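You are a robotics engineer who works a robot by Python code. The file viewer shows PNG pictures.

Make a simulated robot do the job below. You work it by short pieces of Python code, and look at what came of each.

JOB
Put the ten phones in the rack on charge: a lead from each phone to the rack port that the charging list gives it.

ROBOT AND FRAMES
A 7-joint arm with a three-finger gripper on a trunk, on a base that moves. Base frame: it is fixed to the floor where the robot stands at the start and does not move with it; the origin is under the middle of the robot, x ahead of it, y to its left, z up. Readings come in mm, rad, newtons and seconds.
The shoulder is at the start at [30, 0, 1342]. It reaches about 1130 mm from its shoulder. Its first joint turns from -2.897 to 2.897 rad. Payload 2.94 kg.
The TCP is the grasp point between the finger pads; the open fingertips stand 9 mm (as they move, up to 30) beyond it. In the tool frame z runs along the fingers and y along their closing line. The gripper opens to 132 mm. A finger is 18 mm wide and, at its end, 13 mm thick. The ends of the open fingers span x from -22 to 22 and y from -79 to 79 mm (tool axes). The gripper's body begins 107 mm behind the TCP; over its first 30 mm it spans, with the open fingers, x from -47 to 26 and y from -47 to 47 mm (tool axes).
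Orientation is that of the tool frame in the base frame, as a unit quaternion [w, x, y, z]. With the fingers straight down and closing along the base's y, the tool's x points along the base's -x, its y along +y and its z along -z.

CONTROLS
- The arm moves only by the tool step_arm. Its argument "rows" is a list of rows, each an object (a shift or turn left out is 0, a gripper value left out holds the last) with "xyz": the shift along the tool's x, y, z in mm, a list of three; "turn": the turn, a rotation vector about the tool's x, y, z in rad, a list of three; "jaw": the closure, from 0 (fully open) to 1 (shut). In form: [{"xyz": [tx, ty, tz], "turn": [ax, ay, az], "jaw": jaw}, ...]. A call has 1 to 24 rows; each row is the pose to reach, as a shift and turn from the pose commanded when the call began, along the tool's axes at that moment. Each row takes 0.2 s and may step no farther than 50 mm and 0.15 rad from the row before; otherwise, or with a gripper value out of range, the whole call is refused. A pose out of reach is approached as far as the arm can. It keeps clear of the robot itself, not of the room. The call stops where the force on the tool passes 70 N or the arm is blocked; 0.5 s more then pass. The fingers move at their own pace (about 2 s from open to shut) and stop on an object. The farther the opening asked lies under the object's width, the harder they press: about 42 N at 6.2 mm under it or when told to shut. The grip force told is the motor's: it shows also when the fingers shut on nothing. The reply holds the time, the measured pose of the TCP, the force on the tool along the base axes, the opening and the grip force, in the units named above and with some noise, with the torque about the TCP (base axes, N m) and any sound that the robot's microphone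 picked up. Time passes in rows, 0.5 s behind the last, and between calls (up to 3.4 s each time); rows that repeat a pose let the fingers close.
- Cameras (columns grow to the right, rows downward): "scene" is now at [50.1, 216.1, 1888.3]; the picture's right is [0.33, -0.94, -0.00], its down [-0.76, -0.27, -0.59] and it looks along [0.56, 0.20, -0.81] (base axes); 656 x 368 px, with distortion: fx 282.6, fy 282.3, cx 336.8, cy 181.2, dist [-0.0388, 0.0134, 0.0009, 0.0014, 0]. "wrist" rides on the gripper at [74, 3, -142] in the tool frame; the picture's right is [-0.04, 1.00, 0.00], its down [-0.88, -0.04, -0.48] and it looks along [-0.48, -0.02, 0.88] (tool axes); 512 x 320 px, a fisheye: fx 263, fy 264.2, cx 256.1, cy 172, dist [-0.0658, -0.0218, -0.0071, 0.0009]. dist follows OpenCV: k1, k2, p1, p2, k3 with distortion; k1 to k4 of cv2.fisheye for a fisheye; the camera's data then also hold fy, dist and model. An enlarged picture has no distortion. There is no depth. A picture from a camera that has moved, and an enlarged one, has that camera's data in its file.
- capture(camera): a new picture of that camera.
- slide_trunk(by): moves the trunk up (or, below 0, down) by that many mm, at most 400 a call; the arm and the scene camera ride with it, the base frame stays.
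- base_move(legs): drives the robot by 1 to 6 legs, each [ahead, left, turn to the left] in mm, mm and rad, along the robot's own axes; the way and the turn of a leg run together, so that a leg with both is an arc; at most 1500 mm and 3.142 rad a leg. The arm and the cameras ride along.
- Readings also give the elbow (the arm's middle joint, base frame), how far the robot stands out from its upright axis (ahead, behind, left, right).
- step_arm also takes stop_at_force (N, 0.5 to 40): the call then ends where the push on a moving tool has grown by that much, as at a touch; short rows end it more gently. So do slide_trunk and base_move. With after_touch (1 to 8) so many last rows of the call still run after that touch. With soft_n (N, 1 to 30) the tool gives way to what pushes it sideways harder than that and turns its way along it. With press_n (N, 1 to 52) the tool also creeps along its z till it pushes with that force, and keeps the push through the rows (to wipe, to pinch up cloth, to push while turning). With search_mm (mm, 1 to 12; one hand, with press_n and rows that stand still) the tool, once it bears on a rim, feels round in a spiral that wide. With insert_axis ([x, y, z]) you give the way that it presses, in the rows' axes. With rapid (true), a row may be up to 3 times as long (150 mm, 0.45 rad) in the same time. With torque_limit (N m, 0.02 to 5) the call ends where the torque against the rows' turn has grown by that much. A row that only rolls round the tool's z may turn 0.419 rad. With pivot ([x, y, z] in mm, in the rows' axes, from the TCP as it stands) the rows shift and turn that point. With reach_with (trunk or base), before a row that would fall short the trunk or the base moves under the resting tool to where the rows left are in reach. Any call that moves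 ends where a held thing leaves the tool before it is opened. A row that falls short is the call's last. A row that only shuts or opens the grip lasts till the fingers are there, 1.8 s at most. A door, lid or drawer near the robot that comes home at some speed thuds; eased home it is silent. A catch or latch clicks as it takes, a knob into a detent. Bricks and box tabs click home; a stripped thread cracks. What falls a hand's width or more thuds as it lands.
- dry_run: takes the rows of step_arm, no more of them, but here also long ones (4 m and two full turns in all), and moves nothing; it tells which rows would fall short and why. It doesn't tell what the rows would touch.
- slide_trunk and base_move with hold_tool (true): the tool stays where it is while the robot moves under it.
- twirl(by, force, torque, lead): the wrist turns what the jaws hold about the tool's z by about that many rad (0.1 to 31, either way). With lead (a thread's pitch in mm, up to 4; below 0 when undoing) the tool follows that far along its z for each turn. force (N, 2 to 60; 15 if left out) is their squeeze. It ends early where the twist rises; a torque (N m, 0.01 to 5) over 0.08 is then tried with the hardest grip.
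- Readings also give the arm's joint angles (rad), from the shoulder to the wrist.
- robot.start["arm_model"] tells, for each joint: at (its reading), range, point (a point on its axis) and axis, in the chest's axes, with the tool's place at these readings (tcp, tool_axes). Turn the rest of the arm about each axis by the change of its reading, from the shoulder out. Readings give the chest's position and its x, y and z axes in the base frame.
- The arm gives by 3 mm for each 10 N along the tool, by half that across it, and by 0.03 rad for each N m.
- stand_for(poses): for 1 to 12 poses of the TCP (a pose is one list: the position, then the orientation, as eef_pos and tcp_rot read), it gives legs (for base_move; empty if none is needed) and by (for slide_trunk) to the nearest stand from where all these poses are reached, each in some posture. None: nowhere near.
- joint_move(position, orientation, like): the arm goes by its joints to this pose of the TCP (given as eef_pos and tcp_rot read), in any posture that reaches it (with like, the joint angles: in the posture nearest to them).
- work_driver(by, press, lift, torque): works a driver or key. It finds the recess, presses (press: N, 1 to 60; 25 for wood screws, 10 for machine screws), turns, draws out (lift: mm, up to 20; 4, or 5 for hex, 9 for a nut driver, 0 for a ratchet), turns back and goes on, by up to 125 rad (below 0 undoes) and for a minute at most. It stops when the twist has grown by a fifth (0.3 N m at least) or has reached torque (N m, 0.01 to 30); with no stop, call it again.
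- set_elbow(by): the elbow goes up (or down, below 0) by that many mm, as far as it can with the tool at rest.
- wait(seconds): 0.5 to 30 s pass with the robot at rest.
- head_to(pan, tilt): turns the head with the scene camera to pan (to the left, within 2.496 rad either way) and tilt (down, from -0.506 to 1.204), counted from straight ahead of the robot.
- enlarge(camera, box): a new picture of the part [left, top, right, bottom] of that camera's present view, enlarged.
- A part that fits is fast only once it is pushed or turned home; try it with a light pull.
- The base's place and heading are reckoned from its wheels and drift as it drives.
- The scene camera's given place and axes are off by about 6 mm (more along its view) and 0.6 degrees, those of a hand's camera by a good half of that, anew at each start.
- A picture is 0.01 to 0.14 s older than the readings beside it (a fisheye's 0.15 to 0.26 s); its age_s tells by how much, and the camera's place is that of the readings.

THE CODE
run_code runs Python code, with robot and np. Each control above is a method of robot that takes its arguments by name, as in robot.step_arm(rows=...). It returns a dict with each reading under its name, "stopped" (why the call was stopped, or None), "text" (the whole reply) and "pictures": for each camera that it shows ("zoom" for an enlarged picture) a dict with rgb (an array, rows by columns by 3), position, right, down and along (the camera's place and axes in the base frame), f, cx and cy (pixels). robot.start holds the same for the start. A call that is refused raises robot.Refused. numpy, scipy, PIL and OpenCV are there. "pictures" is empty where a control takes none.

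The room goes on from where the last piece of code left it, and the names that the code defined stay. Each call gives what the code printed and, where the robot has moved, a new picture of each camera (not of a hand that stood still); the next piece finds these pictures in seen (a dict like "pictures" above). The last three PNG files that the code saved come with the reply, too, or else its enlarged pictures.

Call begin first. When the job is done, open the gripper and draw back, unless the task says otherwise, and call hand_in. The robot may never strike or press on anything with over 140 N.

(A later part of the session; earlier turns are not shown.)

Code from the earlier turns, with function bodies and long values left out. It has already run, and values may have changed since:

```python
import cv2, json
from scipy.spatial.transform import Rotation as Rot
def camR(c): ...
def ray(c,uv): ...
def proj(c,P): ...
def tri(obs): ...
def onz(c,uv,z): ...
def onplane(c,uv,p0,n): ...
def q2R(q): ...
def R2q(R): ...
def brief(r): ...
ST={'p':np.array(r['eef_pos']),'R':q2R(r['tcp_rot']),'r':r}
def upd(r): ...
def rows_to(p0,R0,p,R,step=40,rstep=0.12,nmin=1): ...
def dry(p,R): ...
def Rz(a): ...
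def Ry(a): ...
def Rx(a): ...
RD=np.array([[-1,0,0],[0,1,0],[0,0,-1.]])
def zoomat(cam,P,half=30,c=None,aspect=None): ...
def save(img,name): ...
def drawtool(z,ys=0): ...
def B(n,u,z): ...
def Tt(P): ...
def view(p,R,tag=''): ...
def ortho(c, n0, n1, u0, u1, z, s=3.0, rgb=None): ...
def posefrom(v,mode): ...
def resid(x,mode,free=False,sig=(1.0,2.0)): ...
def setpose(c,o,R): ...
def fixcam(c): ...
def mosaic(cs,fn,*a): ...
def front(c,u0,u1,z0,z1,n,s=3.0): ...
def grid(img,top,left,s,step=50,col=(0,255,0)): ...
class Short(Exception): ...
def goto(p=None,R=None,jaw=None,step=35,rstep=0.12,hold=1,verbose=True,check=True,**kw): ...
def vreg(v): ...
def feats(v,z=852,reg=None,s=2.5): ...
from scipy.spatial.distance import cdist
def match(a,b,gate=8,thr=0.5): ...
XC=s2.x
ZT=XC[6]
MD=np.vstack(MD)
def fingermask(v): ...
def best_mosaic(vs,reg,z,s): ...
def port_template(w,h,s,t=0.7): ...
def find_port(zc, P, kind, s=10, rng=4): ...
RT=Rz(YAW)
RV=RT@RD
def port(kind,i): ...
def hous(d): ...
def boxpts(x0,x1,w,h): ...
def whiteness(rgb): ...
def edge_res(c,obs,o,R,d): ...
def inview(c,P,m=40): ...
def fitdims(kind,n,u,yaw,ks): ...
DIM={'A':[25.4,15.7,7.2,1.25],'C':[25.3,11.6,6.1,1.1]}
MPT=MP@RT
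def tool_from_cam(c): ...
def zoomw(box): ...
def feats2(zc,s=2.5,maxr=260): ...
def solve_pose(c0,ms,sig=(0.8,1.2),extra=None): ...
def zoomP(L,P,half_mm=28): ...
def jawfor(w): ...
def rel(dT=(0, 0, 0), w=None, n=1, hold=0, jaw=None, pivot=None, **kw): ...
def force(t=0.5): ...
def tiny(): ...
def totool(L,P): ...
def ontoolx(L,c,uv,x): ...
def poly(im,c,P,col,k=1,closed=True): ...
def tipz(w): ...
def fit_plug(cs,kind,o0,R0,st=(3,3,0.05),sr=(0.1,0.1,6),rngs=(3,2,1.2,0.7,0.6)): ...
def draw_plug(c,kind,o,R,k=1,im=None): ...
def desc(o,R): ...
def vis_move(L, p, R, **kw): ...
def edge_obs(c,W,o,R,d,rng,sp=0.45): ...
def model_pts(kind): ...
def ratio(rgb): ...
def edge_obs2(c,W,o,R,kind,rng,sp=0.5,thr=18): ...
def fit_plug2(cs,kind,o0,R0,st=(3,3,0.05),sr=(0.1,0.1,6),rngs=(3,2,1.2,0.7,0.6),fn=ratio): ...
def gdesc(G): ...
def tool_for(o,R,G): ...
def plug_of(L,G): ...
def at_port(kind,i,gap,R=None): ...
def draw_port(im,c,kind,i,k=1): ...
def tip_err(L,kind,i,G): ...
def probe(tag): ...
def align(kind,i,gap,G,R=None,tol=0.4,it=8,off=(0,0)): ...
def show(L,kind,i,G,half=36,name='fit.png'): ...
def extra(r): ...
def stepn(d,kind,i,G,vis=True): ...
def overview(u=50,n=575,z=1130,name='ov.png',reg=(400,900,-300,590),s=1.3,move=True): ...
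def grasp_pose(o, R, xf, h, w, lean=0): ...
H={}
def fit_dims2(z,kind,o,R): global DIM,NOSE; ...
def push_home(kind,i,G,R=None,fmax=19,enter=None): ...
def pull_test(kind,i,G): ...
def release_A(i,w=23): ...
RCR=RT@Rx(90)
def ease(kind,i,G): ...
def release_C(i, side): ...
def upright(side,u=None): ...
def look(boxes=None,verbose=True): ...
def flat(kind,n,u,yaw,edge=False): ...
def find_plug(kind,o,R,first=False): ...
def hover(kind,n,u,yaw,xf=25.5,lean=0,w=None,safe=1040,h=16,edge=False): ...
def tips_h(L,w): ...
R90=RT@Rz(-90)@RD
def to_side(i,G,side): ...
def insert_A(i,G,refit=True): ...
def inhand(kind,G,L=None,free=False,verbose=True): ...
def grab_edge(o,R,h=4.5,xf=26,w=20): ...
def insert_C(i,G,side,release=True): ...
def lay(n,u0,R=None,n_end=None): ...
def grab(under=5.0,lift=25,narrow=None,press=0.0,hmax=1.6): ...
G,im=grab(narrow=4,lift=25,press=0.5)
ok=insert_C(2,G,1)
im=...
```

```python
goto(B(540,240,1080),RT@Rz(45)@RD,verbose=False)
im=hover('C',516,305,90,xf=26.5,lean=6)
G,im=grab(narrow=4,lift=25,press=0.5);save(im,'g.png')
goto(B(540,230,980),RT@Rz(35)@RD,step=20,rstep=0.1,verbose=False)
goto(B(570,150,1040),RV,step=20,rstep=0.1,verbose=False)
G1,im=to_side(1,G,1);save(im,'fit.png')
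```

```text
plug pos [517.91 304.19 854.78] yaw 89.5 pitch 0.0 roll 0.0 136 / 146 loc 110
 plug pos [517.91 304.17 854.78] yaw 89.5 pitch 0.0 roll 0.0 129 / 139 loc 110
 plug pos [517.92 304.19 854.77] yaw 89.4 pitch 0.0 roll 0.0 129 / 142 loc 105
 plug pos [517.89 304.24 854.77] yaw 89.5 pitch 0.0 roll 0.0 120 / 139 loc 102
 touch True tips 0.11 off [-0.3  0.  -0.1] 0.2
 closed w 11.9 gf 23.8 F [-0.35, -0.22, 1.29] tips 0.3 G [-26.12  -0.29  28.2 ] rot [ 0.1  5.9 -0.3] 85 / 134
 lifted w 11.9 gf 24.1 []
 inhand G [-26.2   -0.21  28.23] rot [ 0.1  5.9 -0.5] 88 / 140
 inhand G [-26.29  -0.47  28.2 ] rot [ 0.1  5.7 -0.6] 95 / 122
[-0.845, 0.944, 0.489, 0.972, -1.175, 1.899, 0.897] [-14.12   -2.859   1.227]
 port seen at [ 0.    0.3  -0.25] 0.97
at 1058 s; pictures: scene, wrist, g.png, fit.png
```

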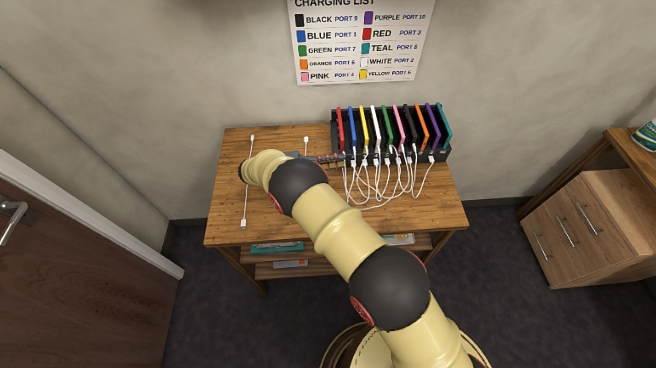

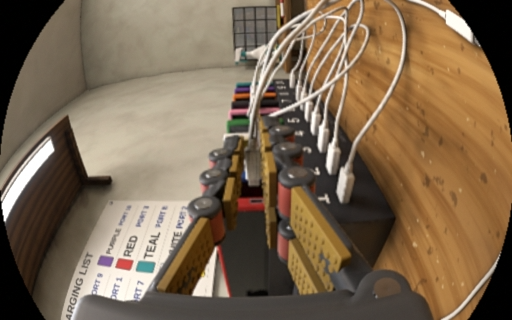

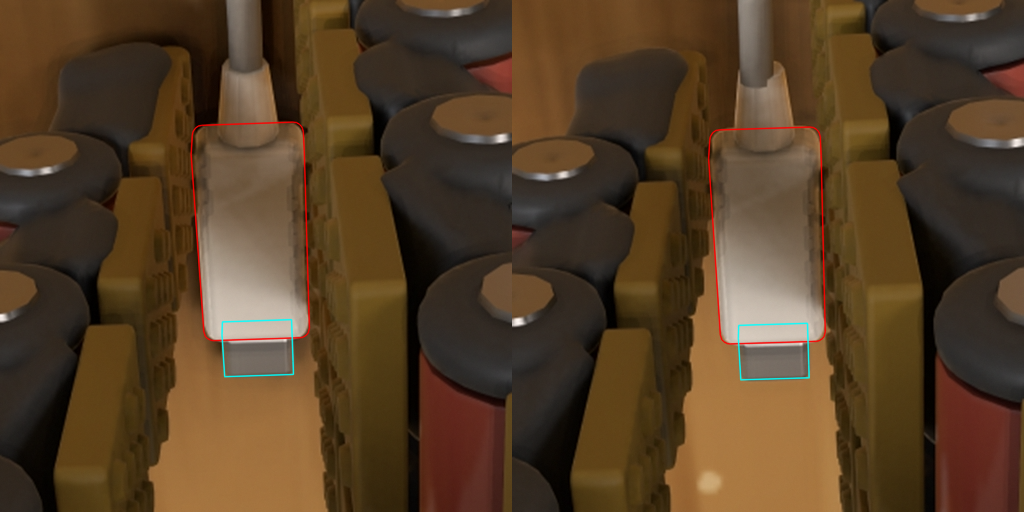

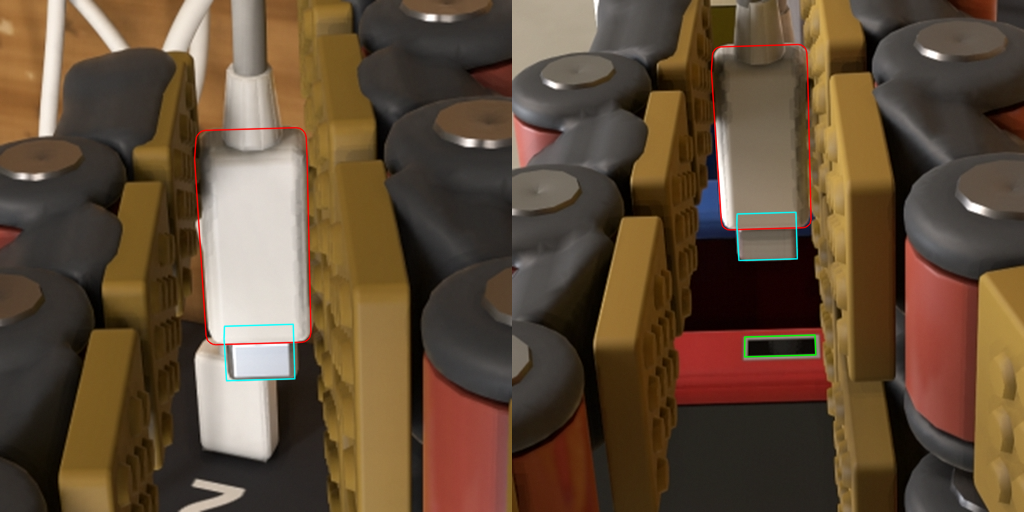

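```python
ok=insert_C(1,G,1)
if ok:
    upright(1)
    goto(B(540,330,1040),RT@Rz(90)@RD,verbose=False)
    im=hover('A',488,447,178,safe=1020);save(im,'g.png');print(ST['r']['joint angles'])
```

```text
align 69 tip err [-12.11  -3.1    1.23] rot [ 0.2  0.2 -0.3]
 align 67 tip err [-0.9   0.65  1.53] rot [ 0.2  0.2 -0.1]
 align 71 tip err [-0.48 -0.29  0.07] rot [ 0.2  0.1 -0.1]
 push True tip [ 1.93  0.72 -1.03]
 push True tip [ 3.19  0.74 -0.34]
 step 2 F [-3.7 -0.9 -0.1] tip [ 3.21  0.97 -0.17] []
 step 1.2 F [-6.4 -1.4  0.6] tip [ 3.41  0.92 -0.28] []
 step 1.2 F [-5.5 -2.1 -0.5] tip [ 5.36  0.87 -0.16] []
 step 1.2 F [-6.2 -0.4  0.1] tip [ 6.8   0.9  -0.19] ['heard: snap']
 step 1.2 F [-7.  -1.7  0.5] tip [ 7.    0.95 -0.2 ] []
 step 1.2 F [-10.5  -1.9   1. ] tip [ 7.08  0.9  -0.26] []
 step -3 F [-2.8 -0.7  1.2] tip None []
 step -0.7894097521055579 F [ 0.4 -1.1 -1.4] tip None []
C 1 done
 plug pos [489.23 446.35 855.28] yaw -179.6 pitch -0.0 roll -0.0 147 / 175 loc 17
[-0.988, 0.476, 0.576, 1.222, 0.0, 0.86, -2.353]
at 1088 s; pictures: scene, wrist, fit.png, g.png
```

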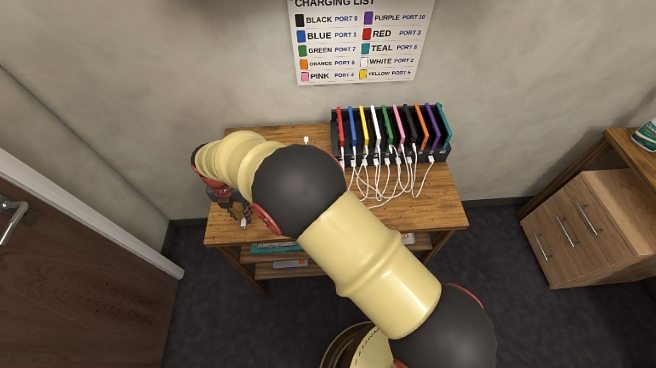

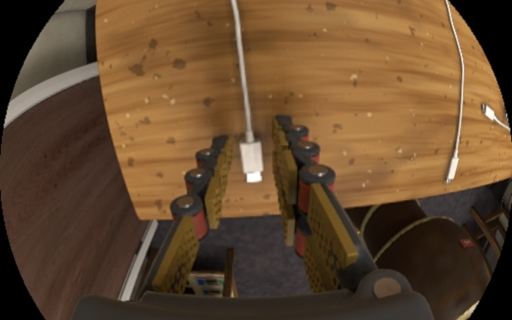

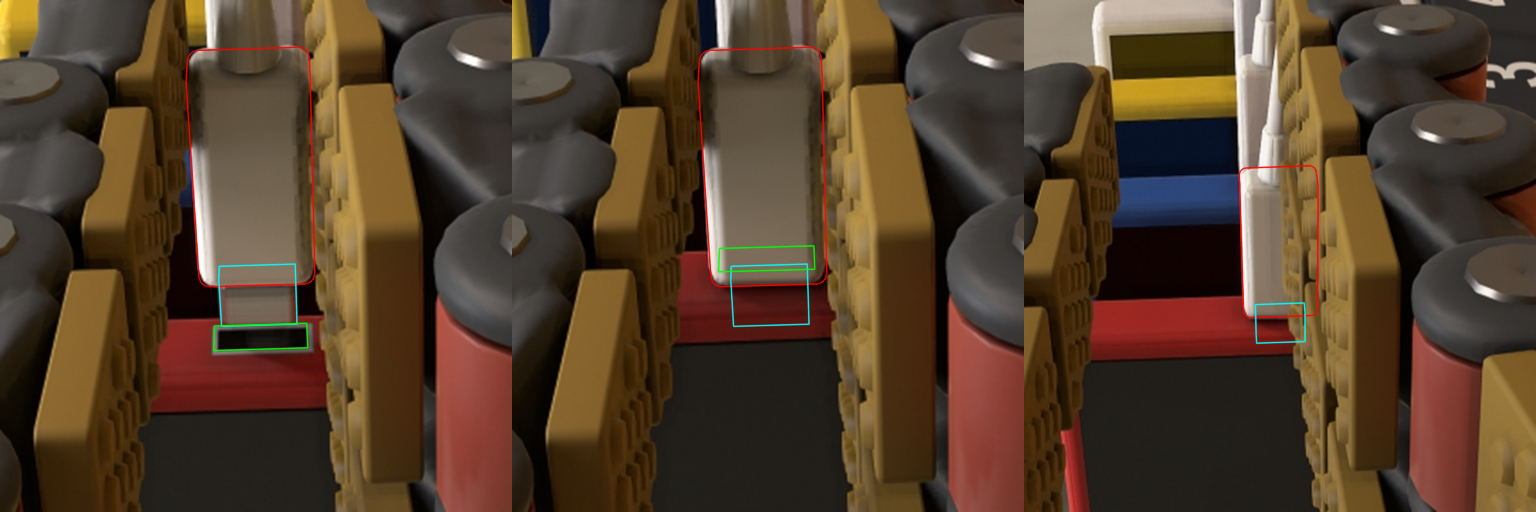

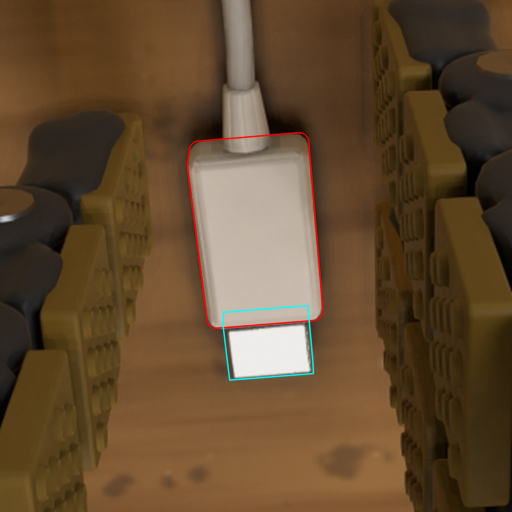

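```python
G,im=grab(narrow=4,lift=20,hmax=2.0);save(im,'fit.png')
goto(B(560,430,1010),step=20,verbose=False)
r=upd(robot.slide_trunk(by=255))
goto(B(530,300,1265),RT@Rz(80)@RD,step=20,rstep=0.1,verbose=False)
goto(B(500,180,1265),RT@Rz(-10)@RD,step=20,rstep=0.1,verbose=False)
goto(B(477,95,1262),R90,step=15,rstep=0.09,verbose=False);robot.wait(seconds=3)
zs=zoomat('scene',B(500,100,900),half=60);save(zs['rgb'],'s.png')
```

```text
plug pos [489.17 446.25 855.27] yaw -179.3 pitch -0.0 roll -0.0 144 / 171 loc 48
 plug pos [489.29 446.3  855.26] yaw -179.2 pitch 0.0 roll -0.0 133 / 168 loc 11
 plug pos [489.14 446.23 855.25] yaw -179.3 pitch -0.0 roll -0.0 141 / 168 loc 56
 plug pos [489.15 446.33 855.25] yaw -179.3 pitch 0.0 roll -0.0 146 / 174 loc 43
 touch True tips 0.16 off [-0.4  0.4 -0.2] 0.5
 closed w 15.7 gf 25.5 F [0.11, 0.07, 0.39] tips 0.42 G [-25.11  -0.21  23.64] rot [ 0.   0.1 -0.4] 120 / 174
 lifted w 15.7 gf 25.3 []
 inhand G [-25.11  -0.05  23.69] rot [ 0.   0.2 -0.1] 104 / 172
at 1119 s; pictures: scene, wrist, fit.png, s.png
```

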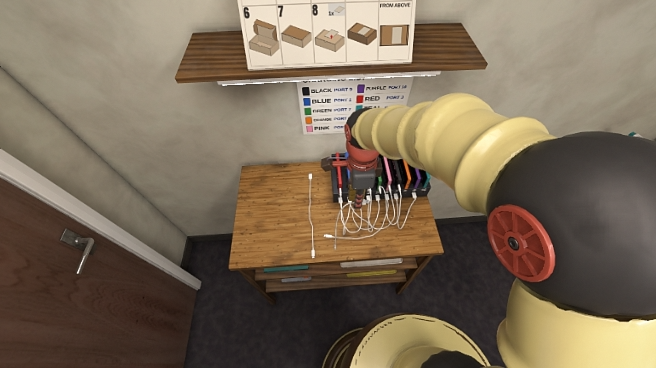

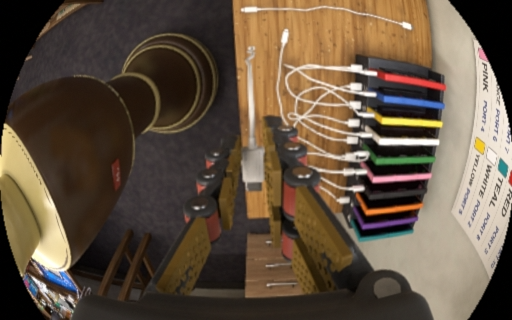

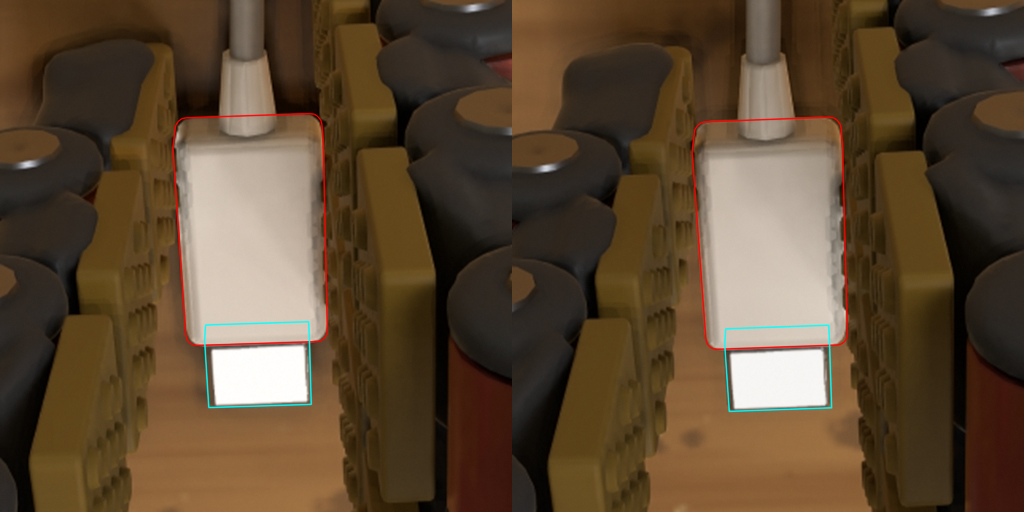

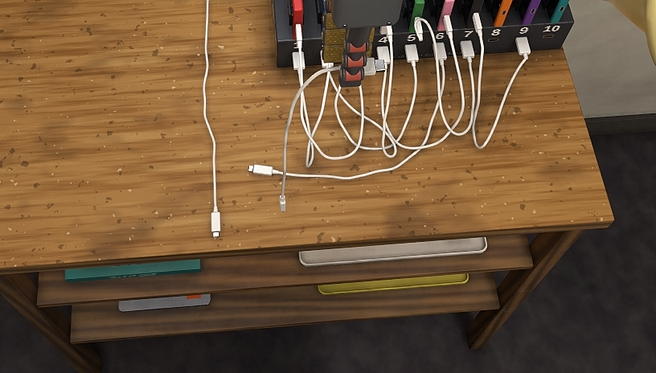

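```python
lay(477,95)
G1,im1,info=inhand('A',G)
goto(B(605,-175,1000),RV,step=15,rstep=0.09,verbose=False)
goto(B(632,-170,950),RV,step=12,hold=3,verbose=False)
G2,im2,info=inhand('A',G)
save(np.hstack([im1,im2]),'fit.png')
```

```text
[4.7, 0.8, 1134.8] []
 inhand G [-25.02  -0.42  23.67] rot [ 0.1  0.  -1.2] 47 / 101
 inhand G [-24.96  -0.45  23.71] rot [ 0.1  0.1 -1.1] 119 / 167
at 1144 s; pictures: scene, wrist, fit.png
```

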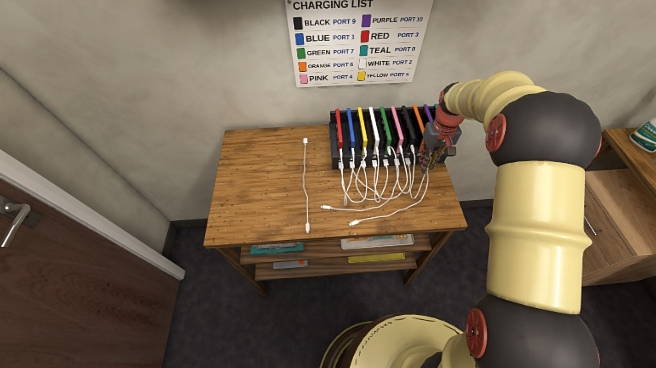

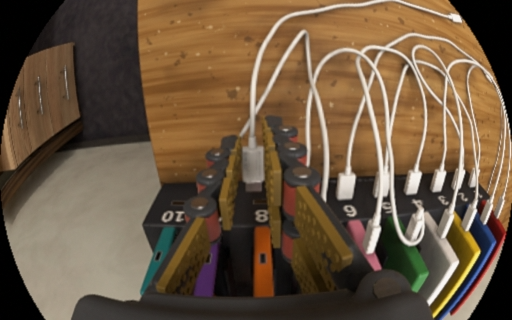

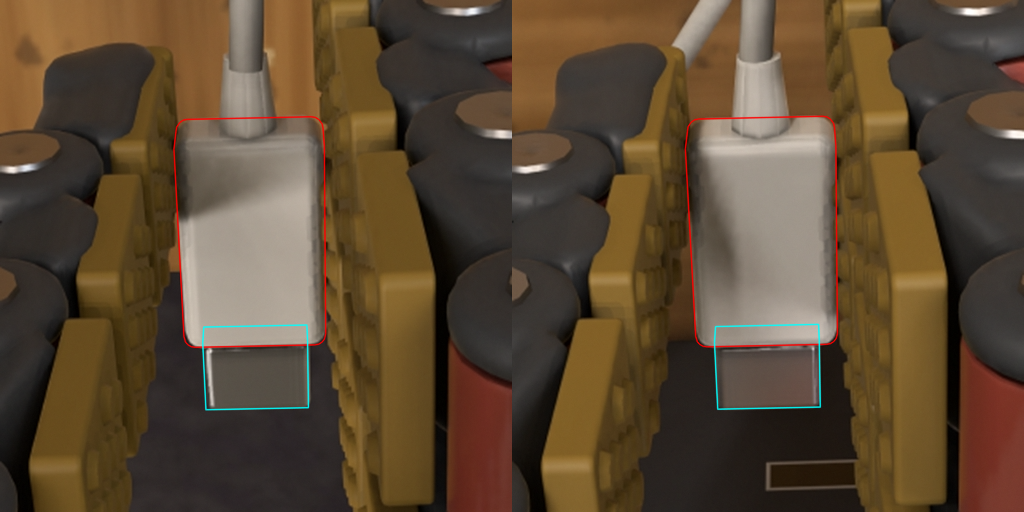

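```python
ok=insert_A(8,G2,refit=False)
if ok:
    goto(B(600,-150,1060),RV,jaw=0.0,verbose=False);im=overview(u=0,z=1120)
```

```text
align 81 tip err [-12.22  -1.05   4.25] rot [-0.2  0.2 -0.4]
 align 86 tip err [-0.05 -1.13  0.14] rot [-0.2  0.2 -0.4]
 align 83 tip err [ 0.74 -0.97  0.52] rot [-0.1  0.2 -0.4]
 align 78 tip err [ 0.12 -0.74 -0.04] rot [-0.1  0.2 -0.4]
 align 80 tip err [-0.57  0.06  0.3 ] rot [-0.1  0.2 -0.4]
 first push True tip [ 3.52 -0.14  0.77] []
 step 2.5 F [-7.9  2.1  1.4] tip [ 4.06 -0.19  0.37] []
 step 1.3 F [-8.9  1.   1.2] tip [ 4.59 -0.17  0.42] []
 step 1.3 F [-10.8   0.6   1.8] tip [ 5.25 -0.14  0.41] []
 step 1.3 F [-7.6  0.3  2. ] tip [ 7.82 -0.12  0.41] ['heard: snap']
 step 1.3 F [-8.1  1.7  1.4] tip [ 8.36 -0.19  0.35] []
 step 1.3 F [-8.   1.7  1.4] tip [ 8.41 -0.23  0.36] []
 step 1.3 F [-10.    0.1   2.3] tip [ 9.12 -0.15  0.32] []
 step -3.316679065566549 F [-3.6  1.3 -0.1] tip None []
 step -1.0 F [ 1.   1.3 -1.4] tip None []
 step -1.0 F [ 2.4  1.8 -1.8] tip None []
 pull [ 2.4  1.8 -1.8] tip [ 9.17 -0.13  0.34]
A 8 done
at 1169 s; pictures: scene, wrist, fit.png, ov.png
```

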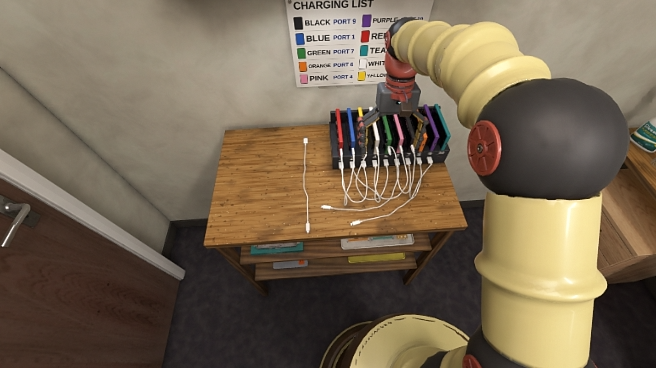

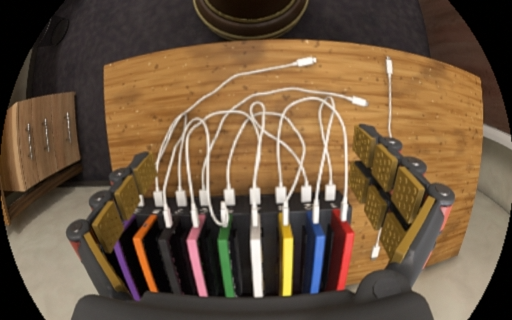

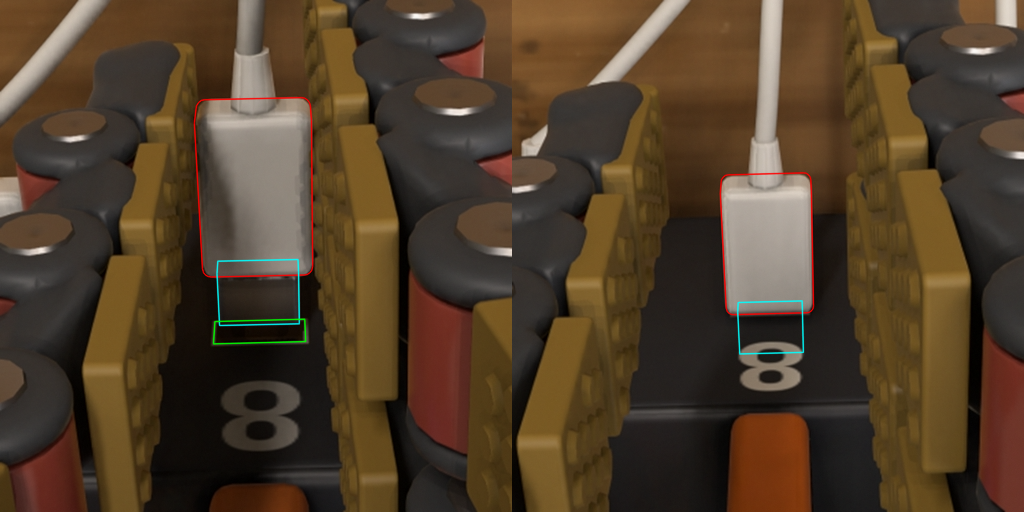

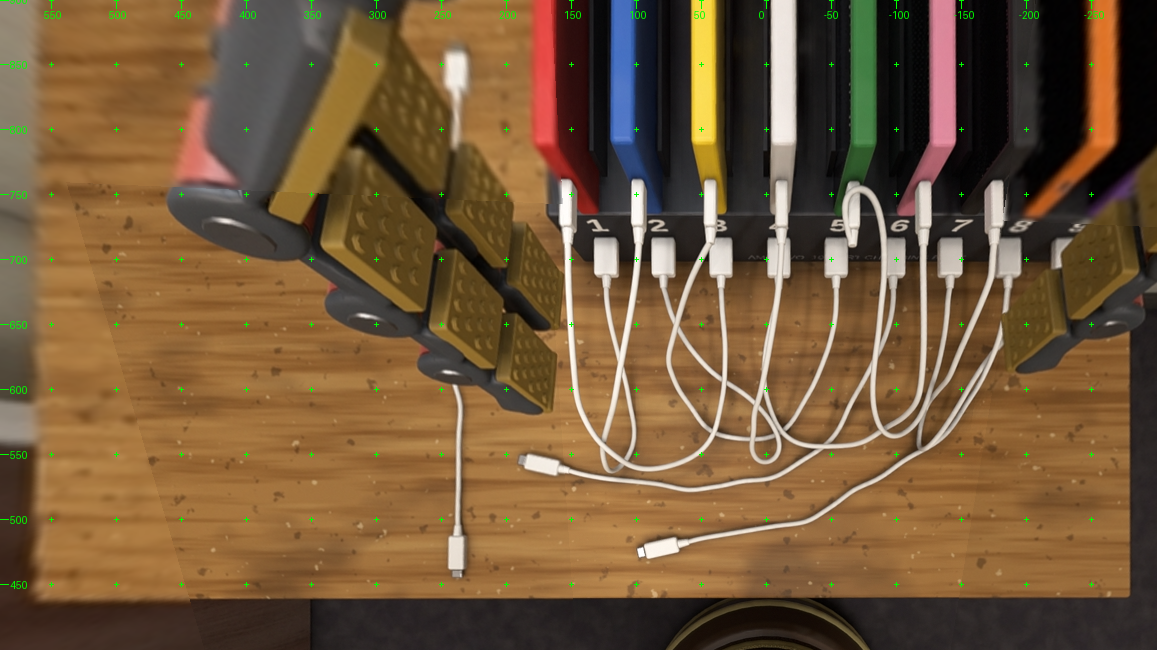

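```python
goto(B(540,130,1080),RT@Rz(45)@RD,verbose=False)
im=hover('C',545,184,77,xf=26.5,lean=6,h=22)
G,im=grab(narrow=4,lift=25,press=0.5);save(im,'g.png')
goto(B(510,120,980),RT@Rz(40)@RD,step=15,rstep=0.1,verbose=False)
goto(B(530,0,1040),RV,step=15,rstep=0.1)
goto(B(540,-120,1050),RV,step=15)
goto(B(545,-190,1030),RV,step=15,hold=3)
G1,im1,info=inhand('C',G);save(im1,'fit.png')
```

```text
plug pos [546.13 185.25 854.78] yaw 77.2 pitch 0.0 roll 0.0 128 / 144 loc 66
 plug pos [546.15 185.14 854.78] yaw 77.1 pitch 0.0 roll 0.0 125 / 145 loc 62
 plug pos [546.19 185.14 854.78] yaw 77.1 pitch 0.0 roll 0.0 124 / 143 loc 71
 plug pos [546.14 185.21 854.78] yaw 77.2 pitch 0.0 roll 0.0 122 / 142 loc 65
 touch False tips 0.47 off [-0.5  0.  -0.5] 0.2
 closed w 11.9 gf 26.1 F [-1.66, 0.53, 4.41] tips -0.05 G [-25.8   -0.37  27.88] rot [-0.3  6.  -0.9] 89 / 142
 lifted w 11.9 gf 25.8 []
 inhand G [-25.82  -0.31  27.89] rot [-0.2  5.8 -0.7] 87 / 142
goto err [1.4 1.6 1.1] rot [-0.2 -0.1  0.1] F [0.3 0.4 0.2] w 11.9 gf 25.9 stop None
goto err [-1.1  2.   0.7] rot [-0.1 -0.1  0.1] F [ 0.2 -0.3  0. ] w 11.9 gf 25.8 stop None
goto err [ 0.7 -0.4 -1.7] rot [-0.1  0.  -0.3] F [-0.5  0.1  0. ] w 11.9 gf 26.2 stop None
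 inhand G [-25.9   -0.18  27.89] rot [-0.2  5.7 -0.2] 86 / 136
at 1192 s; pictures: scene, wrist, g.png, fit.png
```

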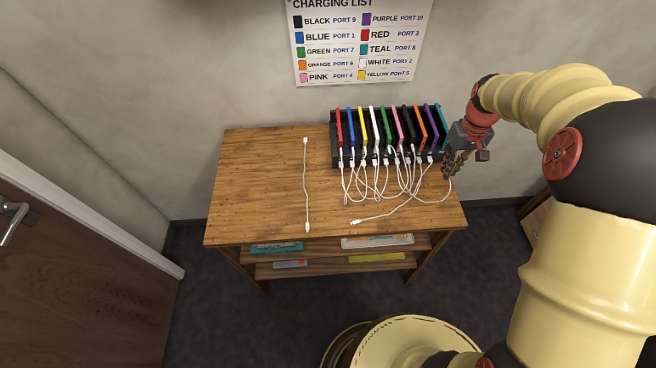

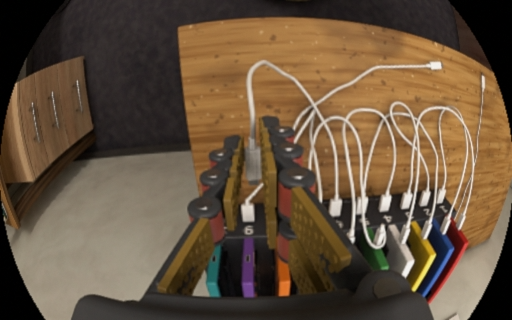

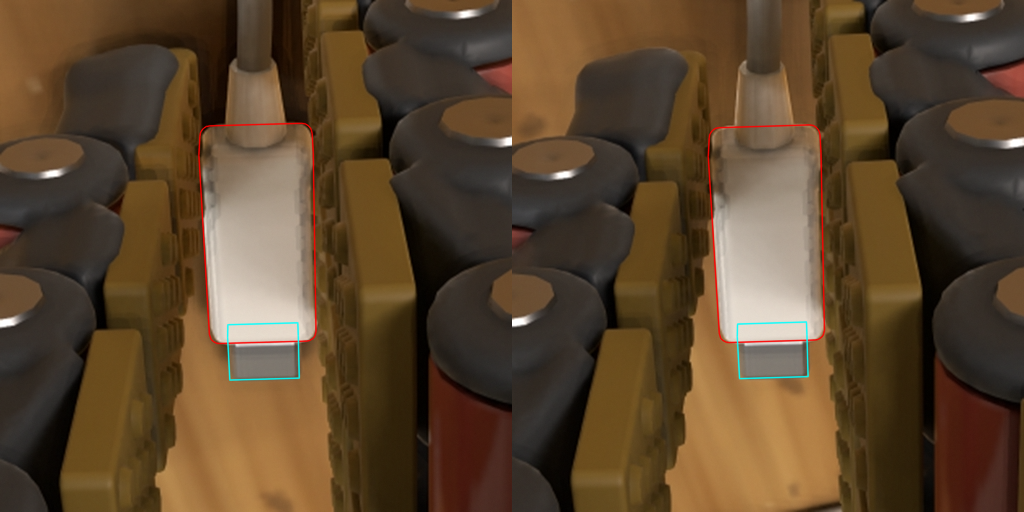

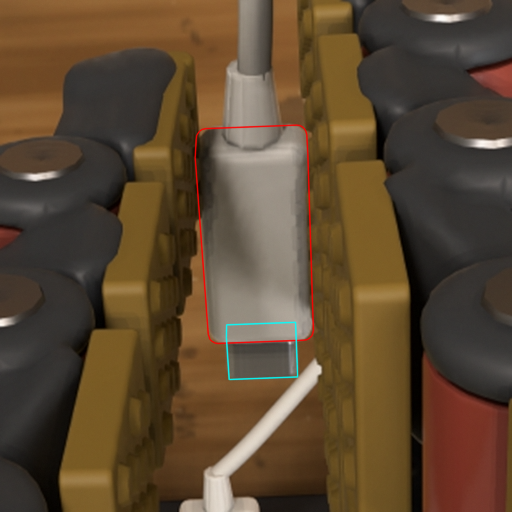

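```python
G1,im=to_side(8,G,-1);save(im,'fit.png')
print(ST['r']['chest position'])
for i,ln in ((8,6),(9,6),(9,9),(10,6),(10,9),(10,10)):
    p,Rt=tool_for(*at_port('C',i,-9,RCR),(np.array([-26.5,-0.3,28.3+(ln-6)]),RD@Ry(ln)))
    print(i,ln,dry(p,Rt))
```

```text
inhand G [-25.94  -0.23  27.85] rot [-0.2  5.6 -0.6] 82 / 139
[0.421, 1.026, 0.443, 0.883, 1.164, 1.957, -0.88] [-16.249  -4.173   0.741]
 port seen at [ 0.   -0.2   0.05] 0.98
[7.4, -0.8, 1130.9]
8 6 every row is in reach
9 6 every row is in reach
9 9 every row is in reach
10 6 would fall short: row 6, 7, 8 (row 6: joint 6 at its end (1 is at the shoulder); short by 9.0 mm and 0.0 rad; no clear posture reaches the last pose from here; it does with the base 100.0 mm ahead and 0.0 to the left; it does with the tool turned by [0.175, 0.017, -0.192] rad about the base axes; with reach_with the robot looks for a place from which the rows are in reach)
10 9 every row is in reach
10 10 every row is in reach
at 1200 s; pictures: scene, wrist, fit.png
```

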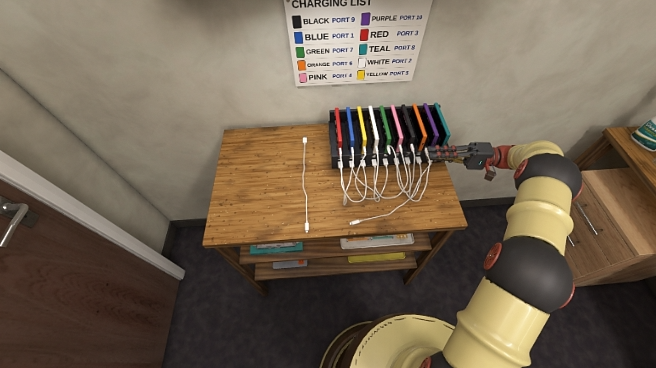

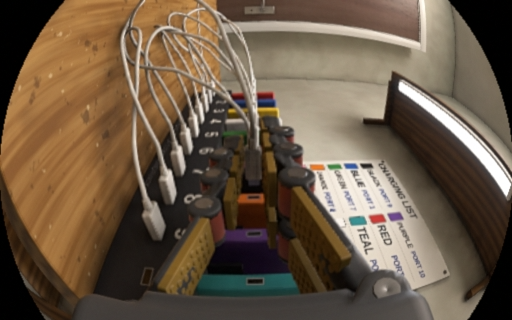

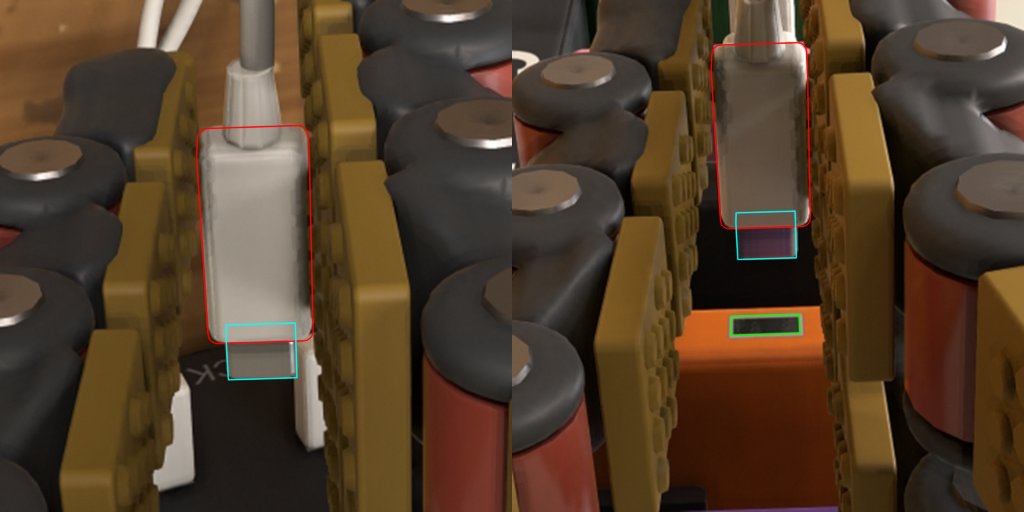

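```python
ok=insert_C(8,G,-1)
if ok:
    upright(-1);rel(jaw=0.0,hold=1);im=overview(u=60,z=1120)
```

```text
align 124 tip err [-14.25  -3.92   0.74] rot [ 0.2  0.1 -0.1]
 align 100 tip err [ 0.44  0.29 -0.01] rot [ 0.1  0.  -0. ]
 push True tip [ 1.46 -0.16 -0.11]
 push True tip [ 1.96 -0.92 -0.01]
 push True tip [ 2.14 -0.98  0.02]
 push True tip [ 2.6  -0.25  0.05]
 step 2 F [-6.5 -0.6  1.1] tip [ 2.87 -0.24 -0.03] []
 step 1.2 F [-5.8 -0.7  0.4] tip [ 5.14  0.05 -0.  ] ['heard: snap']
 step 1.2 F [-6.1 -0.6  1.8] tip [ 5.83  0.12 -0.19] []
 step 1.2 F [-8.7 -0.6  0.7] tip [ 6.65  0.16 -0.15] []
 step 1.2 F [-14.   -0.5   0.4] tip [ 6.75  0.19 -0.16] []
 step -3 F [-4.7 -0.6  2.8] tip None []
 step -1.31715053284661 F [ 0.9 -1.6 -0. ] tip None []
C 8 done
at 1230 s; pictures: scene, wrist, fit.png, ov.png
```

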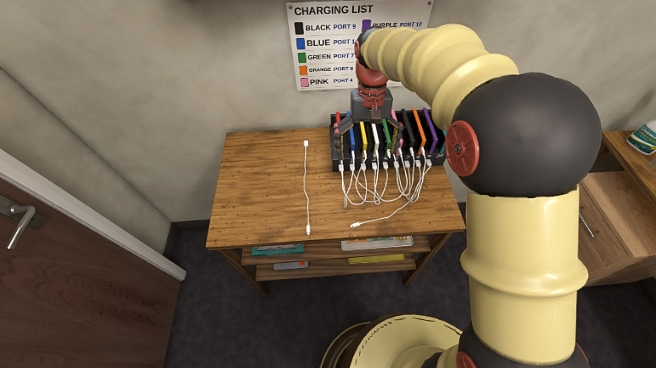

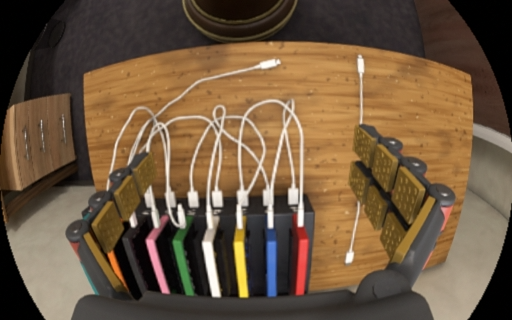

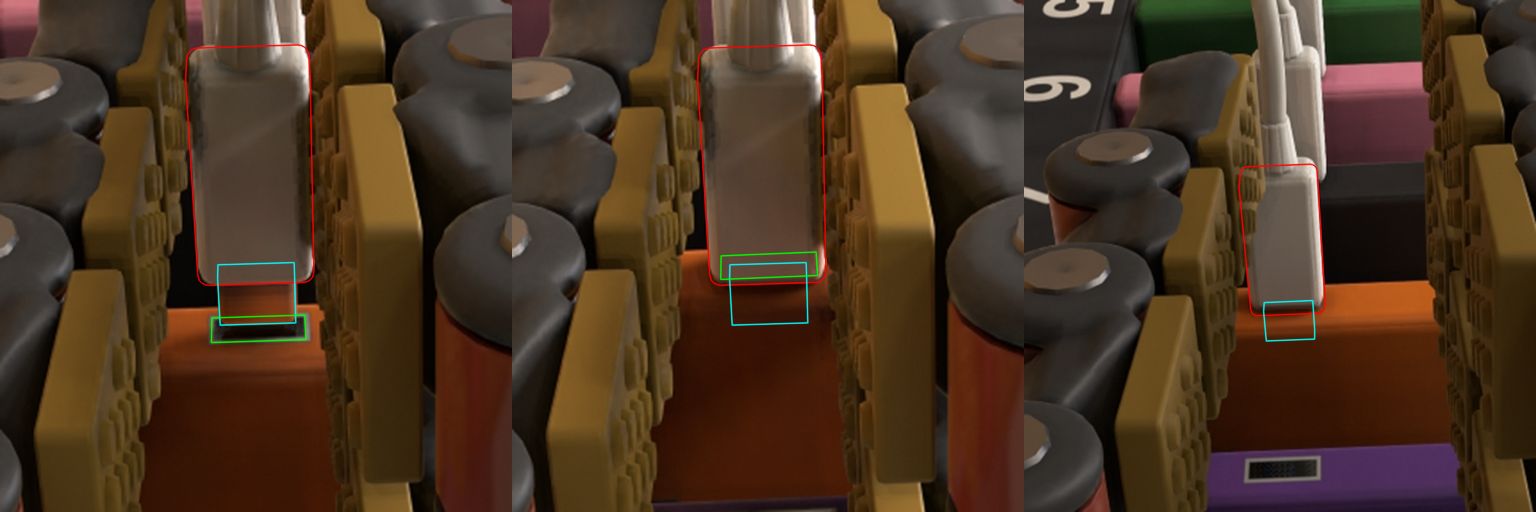

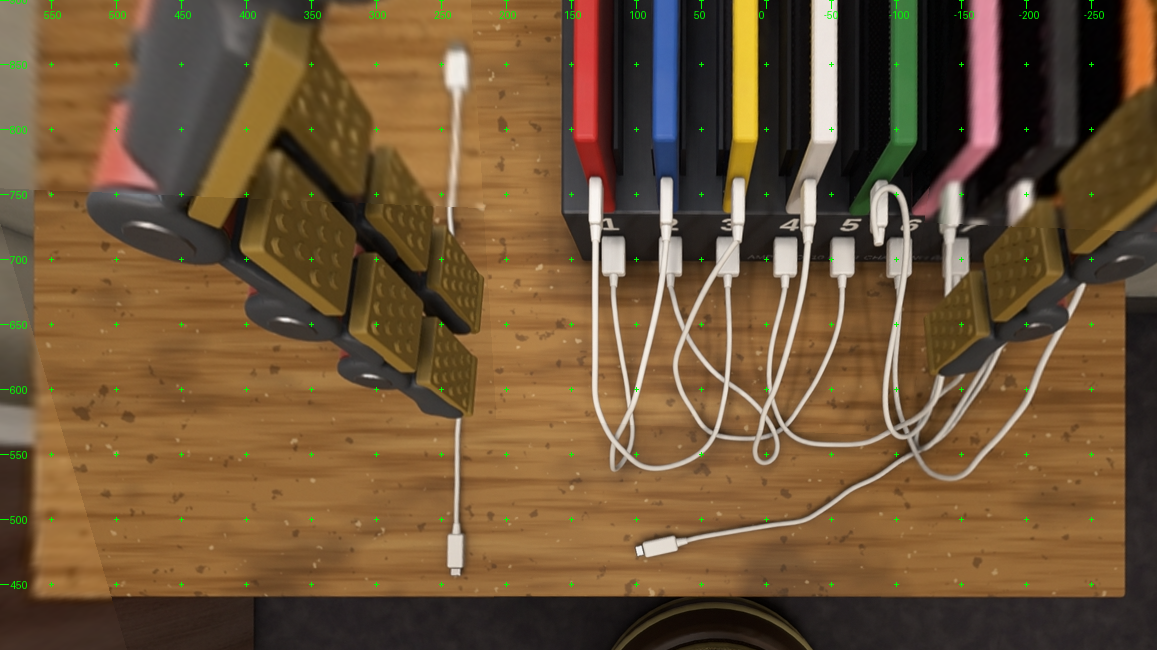

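```python
OFF={'R':np.eye(3),'t':np.zeros(3)}
def upd(r):
    ST['p']=OFF['R']@np.array(r['eef_pos'],float)+OFF['t'];ST['R']=OFF['R']@q2R(r['tcp_rot']);ST['r']=r;return r
def fixcam(c):
    R=Rot.from_matrix(camR(c)).as_matrix()
    return setpose(c,OFF['R']@(np.array(c['position'])+R@XC[:3])+OFF['t'],OFF['R']@R@Rot.from_rotvec(XC[3:6]/1000).as_matrix())
goto(B(520,200,1080),RV,verbose=False)
L0=look()
d=B(40,-120,0)
r=upd(robot.base_move(legs=[[float(d[0]),float(d[1]),0.0]]));print(r['text'])
goto(B(560,250,1040),RV,hold=2,verbose=False)
def register():
    c=fixcam(robot.capture(camera='wrist')['pictures']['wrist'])
    v=dict(c=c,z=[setpose(zoomw(b),c['position'],camR(c)) for b in [(180,20,330,170),(180,130,330,280)]])
    f=feats(v,z=ZT);m=match(f,(MPT[:,:2],MD),gate=25,thr=0.8)
    D=cdist(f[1],MD);D[cdist(f[0],MPT[:,:2])>25]=1e4;j=D.argmin(1);ok=D.min(1)<180
    A,inl=cv2.estimateAffinePartial2D(f[0][ok],MPT[j[ok],:2],ransacReprojThreshold=1.0);inl=inl.ravel()>0
    a,b=f[0][ok][inl],MPT[j[ok],:2][inl];th=np.degrees(np.arctan2(A[1,0],A[0,0]))
    Rm=Rz(th);t=B(*(b.mean(0)-Rm[:2,:2]@a.mean(0)),0);print('inliers',inl.sum(),'turn',th,'shift',b.mean(0)-a.mean(0))
    OFF['t']=Rm@OFF['t']+t;OFF['R']=Rm@OFF['R'];upd(ST['r'])
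register();L=look();tiny()
```

```text
loc 141 / 141 corr [-1.3  1.1  0.1 -4.5 -0.1  1.9] tcp [ 521.09  200.55 1080.23] reading-vis [0.1 1.1 1. ]
time: 1233.2
eef_pos: [523.1, 214.0, 1080.6]
tcp_rot: [-0.004, -0.121, 0.993, 0.002]
contact_force: [0.1, 0.9, 0.0]
wrist_torque: [-0.02, -0.04, 0.02]
gripper_width: 131.9
gripper_force: 0.1
joint angles: [-0.635, 0.024, 0.543, 1.578, 0.007, 0.997, 0.393]
elbow: [224.3, -9.6, 1542.7]
trunk travel left (down, up): [-216.0, 324.0]
robot x, y, heading: [61.9, -103.7, 0.002]
stands out: [525.0, 298.0, 409.0, 270.0]
chest position: [66.9, -102.4, 1151.0]
chest axes: [[1.0, -0.0001, -0.0034], [0.0001, 1.0, -0.0029], [0.0034, 0.0029, 1.0]]
head pan, tilt: [0.15, 0.979]
inliers 236 turn -0.10459388120389457 shift [ 2.419 -2.218]
loc 156 / 156 corr [-0.8 -0.2  0.2  0.4 -1.  -0.1] tcp [ 560.18  247.15 1042.21] reading-vis [ 1.6  2.4 -0.6]
at 1236 s; pictures: scene, wrist, none.png
```

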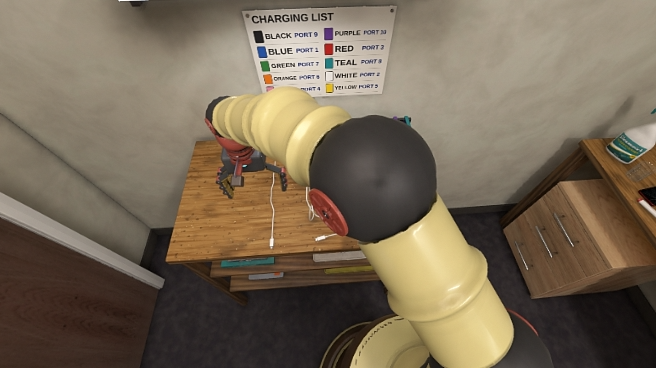

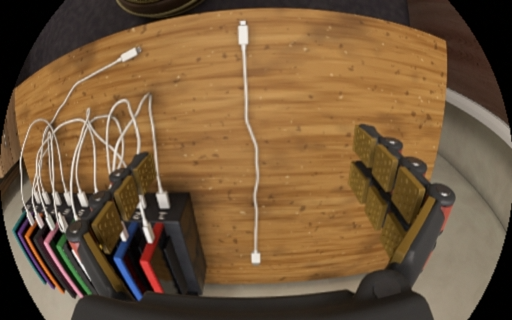

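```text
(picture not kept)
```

```python
goto(B(500,240,1020),RT@Rz(90)@RD,jaw=jawfor(24),verbose=False)
im=hover('C',463,238.5,179,xf=26.5,lean=6,safe=1010)
G,im=grab(narrow=4,lift=25,press=0.5);save(im,'g.png')
R180=RT@Rz(178)@RD
goto(B(540,260,1010),R180,step=20,verbose=False)
r=upd(robot.slide_trunk(by=255));brief(r)
goto(B(535,260,1265),RT@Rz(80)@RD,step=20,rstep=0.1,verbose=False)
goto(B(510,200,1275),RT@Rz(-10)@RD,step=20,rstep=0.1,verbose=False)
goto(B(505,130,1275),R90,step=15,rstep=0.09,verbose=False)
goto(B(516,65,1268),R90,step=10,verbose=False);robot.wait(seconds=3)
G1,im1,info=inhand('C',G)
zs=zoomat('scene',B(520,80,900),half=60);save(zs['rgb'],'s.png')
```

```text
plug pos [463.58 238.35 854.78] yaw 179.0 pitch -0.0 roll -0.0 124 / 146 loc 54
 plug pos [463.55 238.35 854.78] yaw 179.1 pitch -0.0 roll -0.0 117 / 143 loc 60
 plug pos [463.58 238.39 854.77] yaw 178.8 pitch 0.0 roll -0.0 117 / 143 loc 55
 plug pos [464.12 239.54 854.76] yaw 178.5 pitch 0.0 roll -0.0 104 / 141 loc 2
 touch True tips -0.92 off [2.5 0.2 1. ] 0.2
 closed w 11.7 gf 23.7 F [0.24, 0.07, 1.39] tips 0.25 G [-23.62  -0.29  27.9 ] rot [-0.   5.8 -1. ] 80 / 141
 lifted w 11.7 gf 23.9 []
 inhand G [-23.5   -0.18  28.  ] rot [-0.   6.1 -0.8] 64 / 119
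t 1257.1 p [ 459.4  382.2 1262.7] q [0.    0.995 0.102 0.002] F [0.1, 0.0, -0.5] T [-0.02, 0.01, 0.01] w 11.7 gf 23.8 stop None
 inhand G [-23.55  -0.21  27.99] rot [ 0.   6.  -0.4] 81 / 125
at 1275 s; pictures: scene, wrist, g.png, s.png
```

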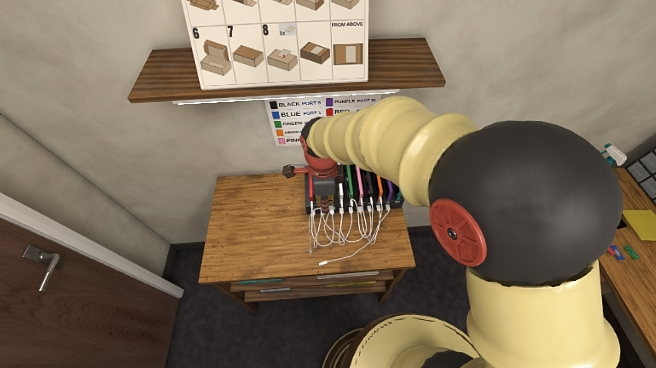

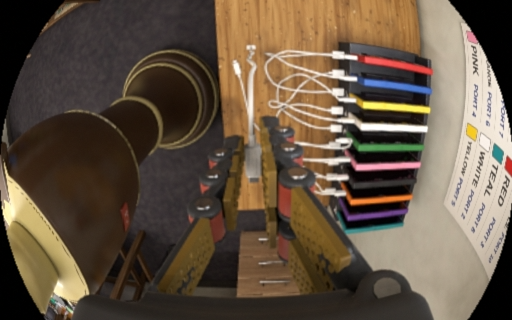

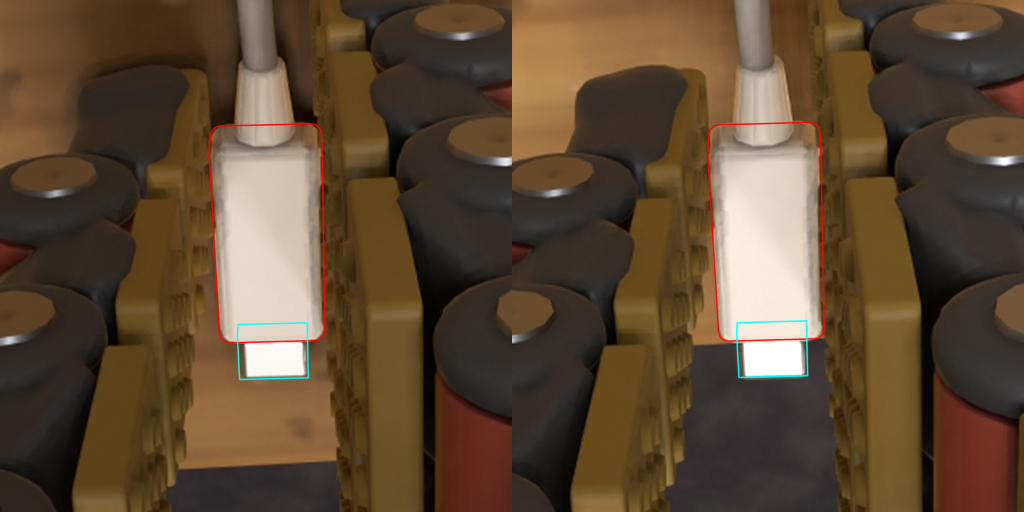

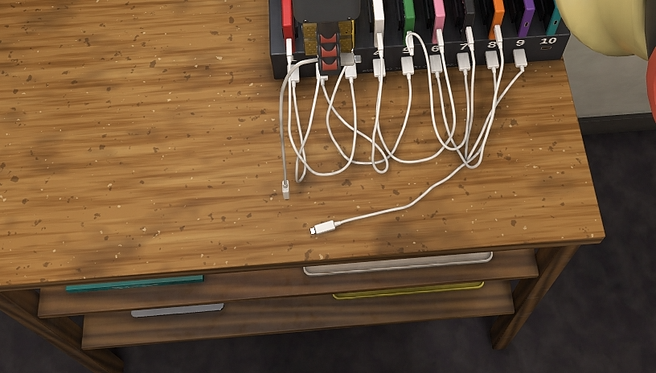

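```python
lay(516,65,n_end=545)
zs=zoomat('scene',B(520,0,860),half=50);save(zs['rgb'],'s.png')
G1,im=to_side(9,G,-1);save(im,'fit.png')
```

```text
[67.8, -103.6, 1199.7] ['out of reach, approached as far as the arm can: row 1']
 inhand G [-23.58  -0.57  27.87] rot [-0.1  5.5 -2. ] 77 / 139
[0.358, 0.904, 0.728, 0.906, 1.155, 1.845, -1.042] [-15.422  -3.602   0.829]
 port seen at [ 0.   -0.2   0.05] 0.97
at 1302 s; pictures: scene, wrist, s.png, fit.png
```

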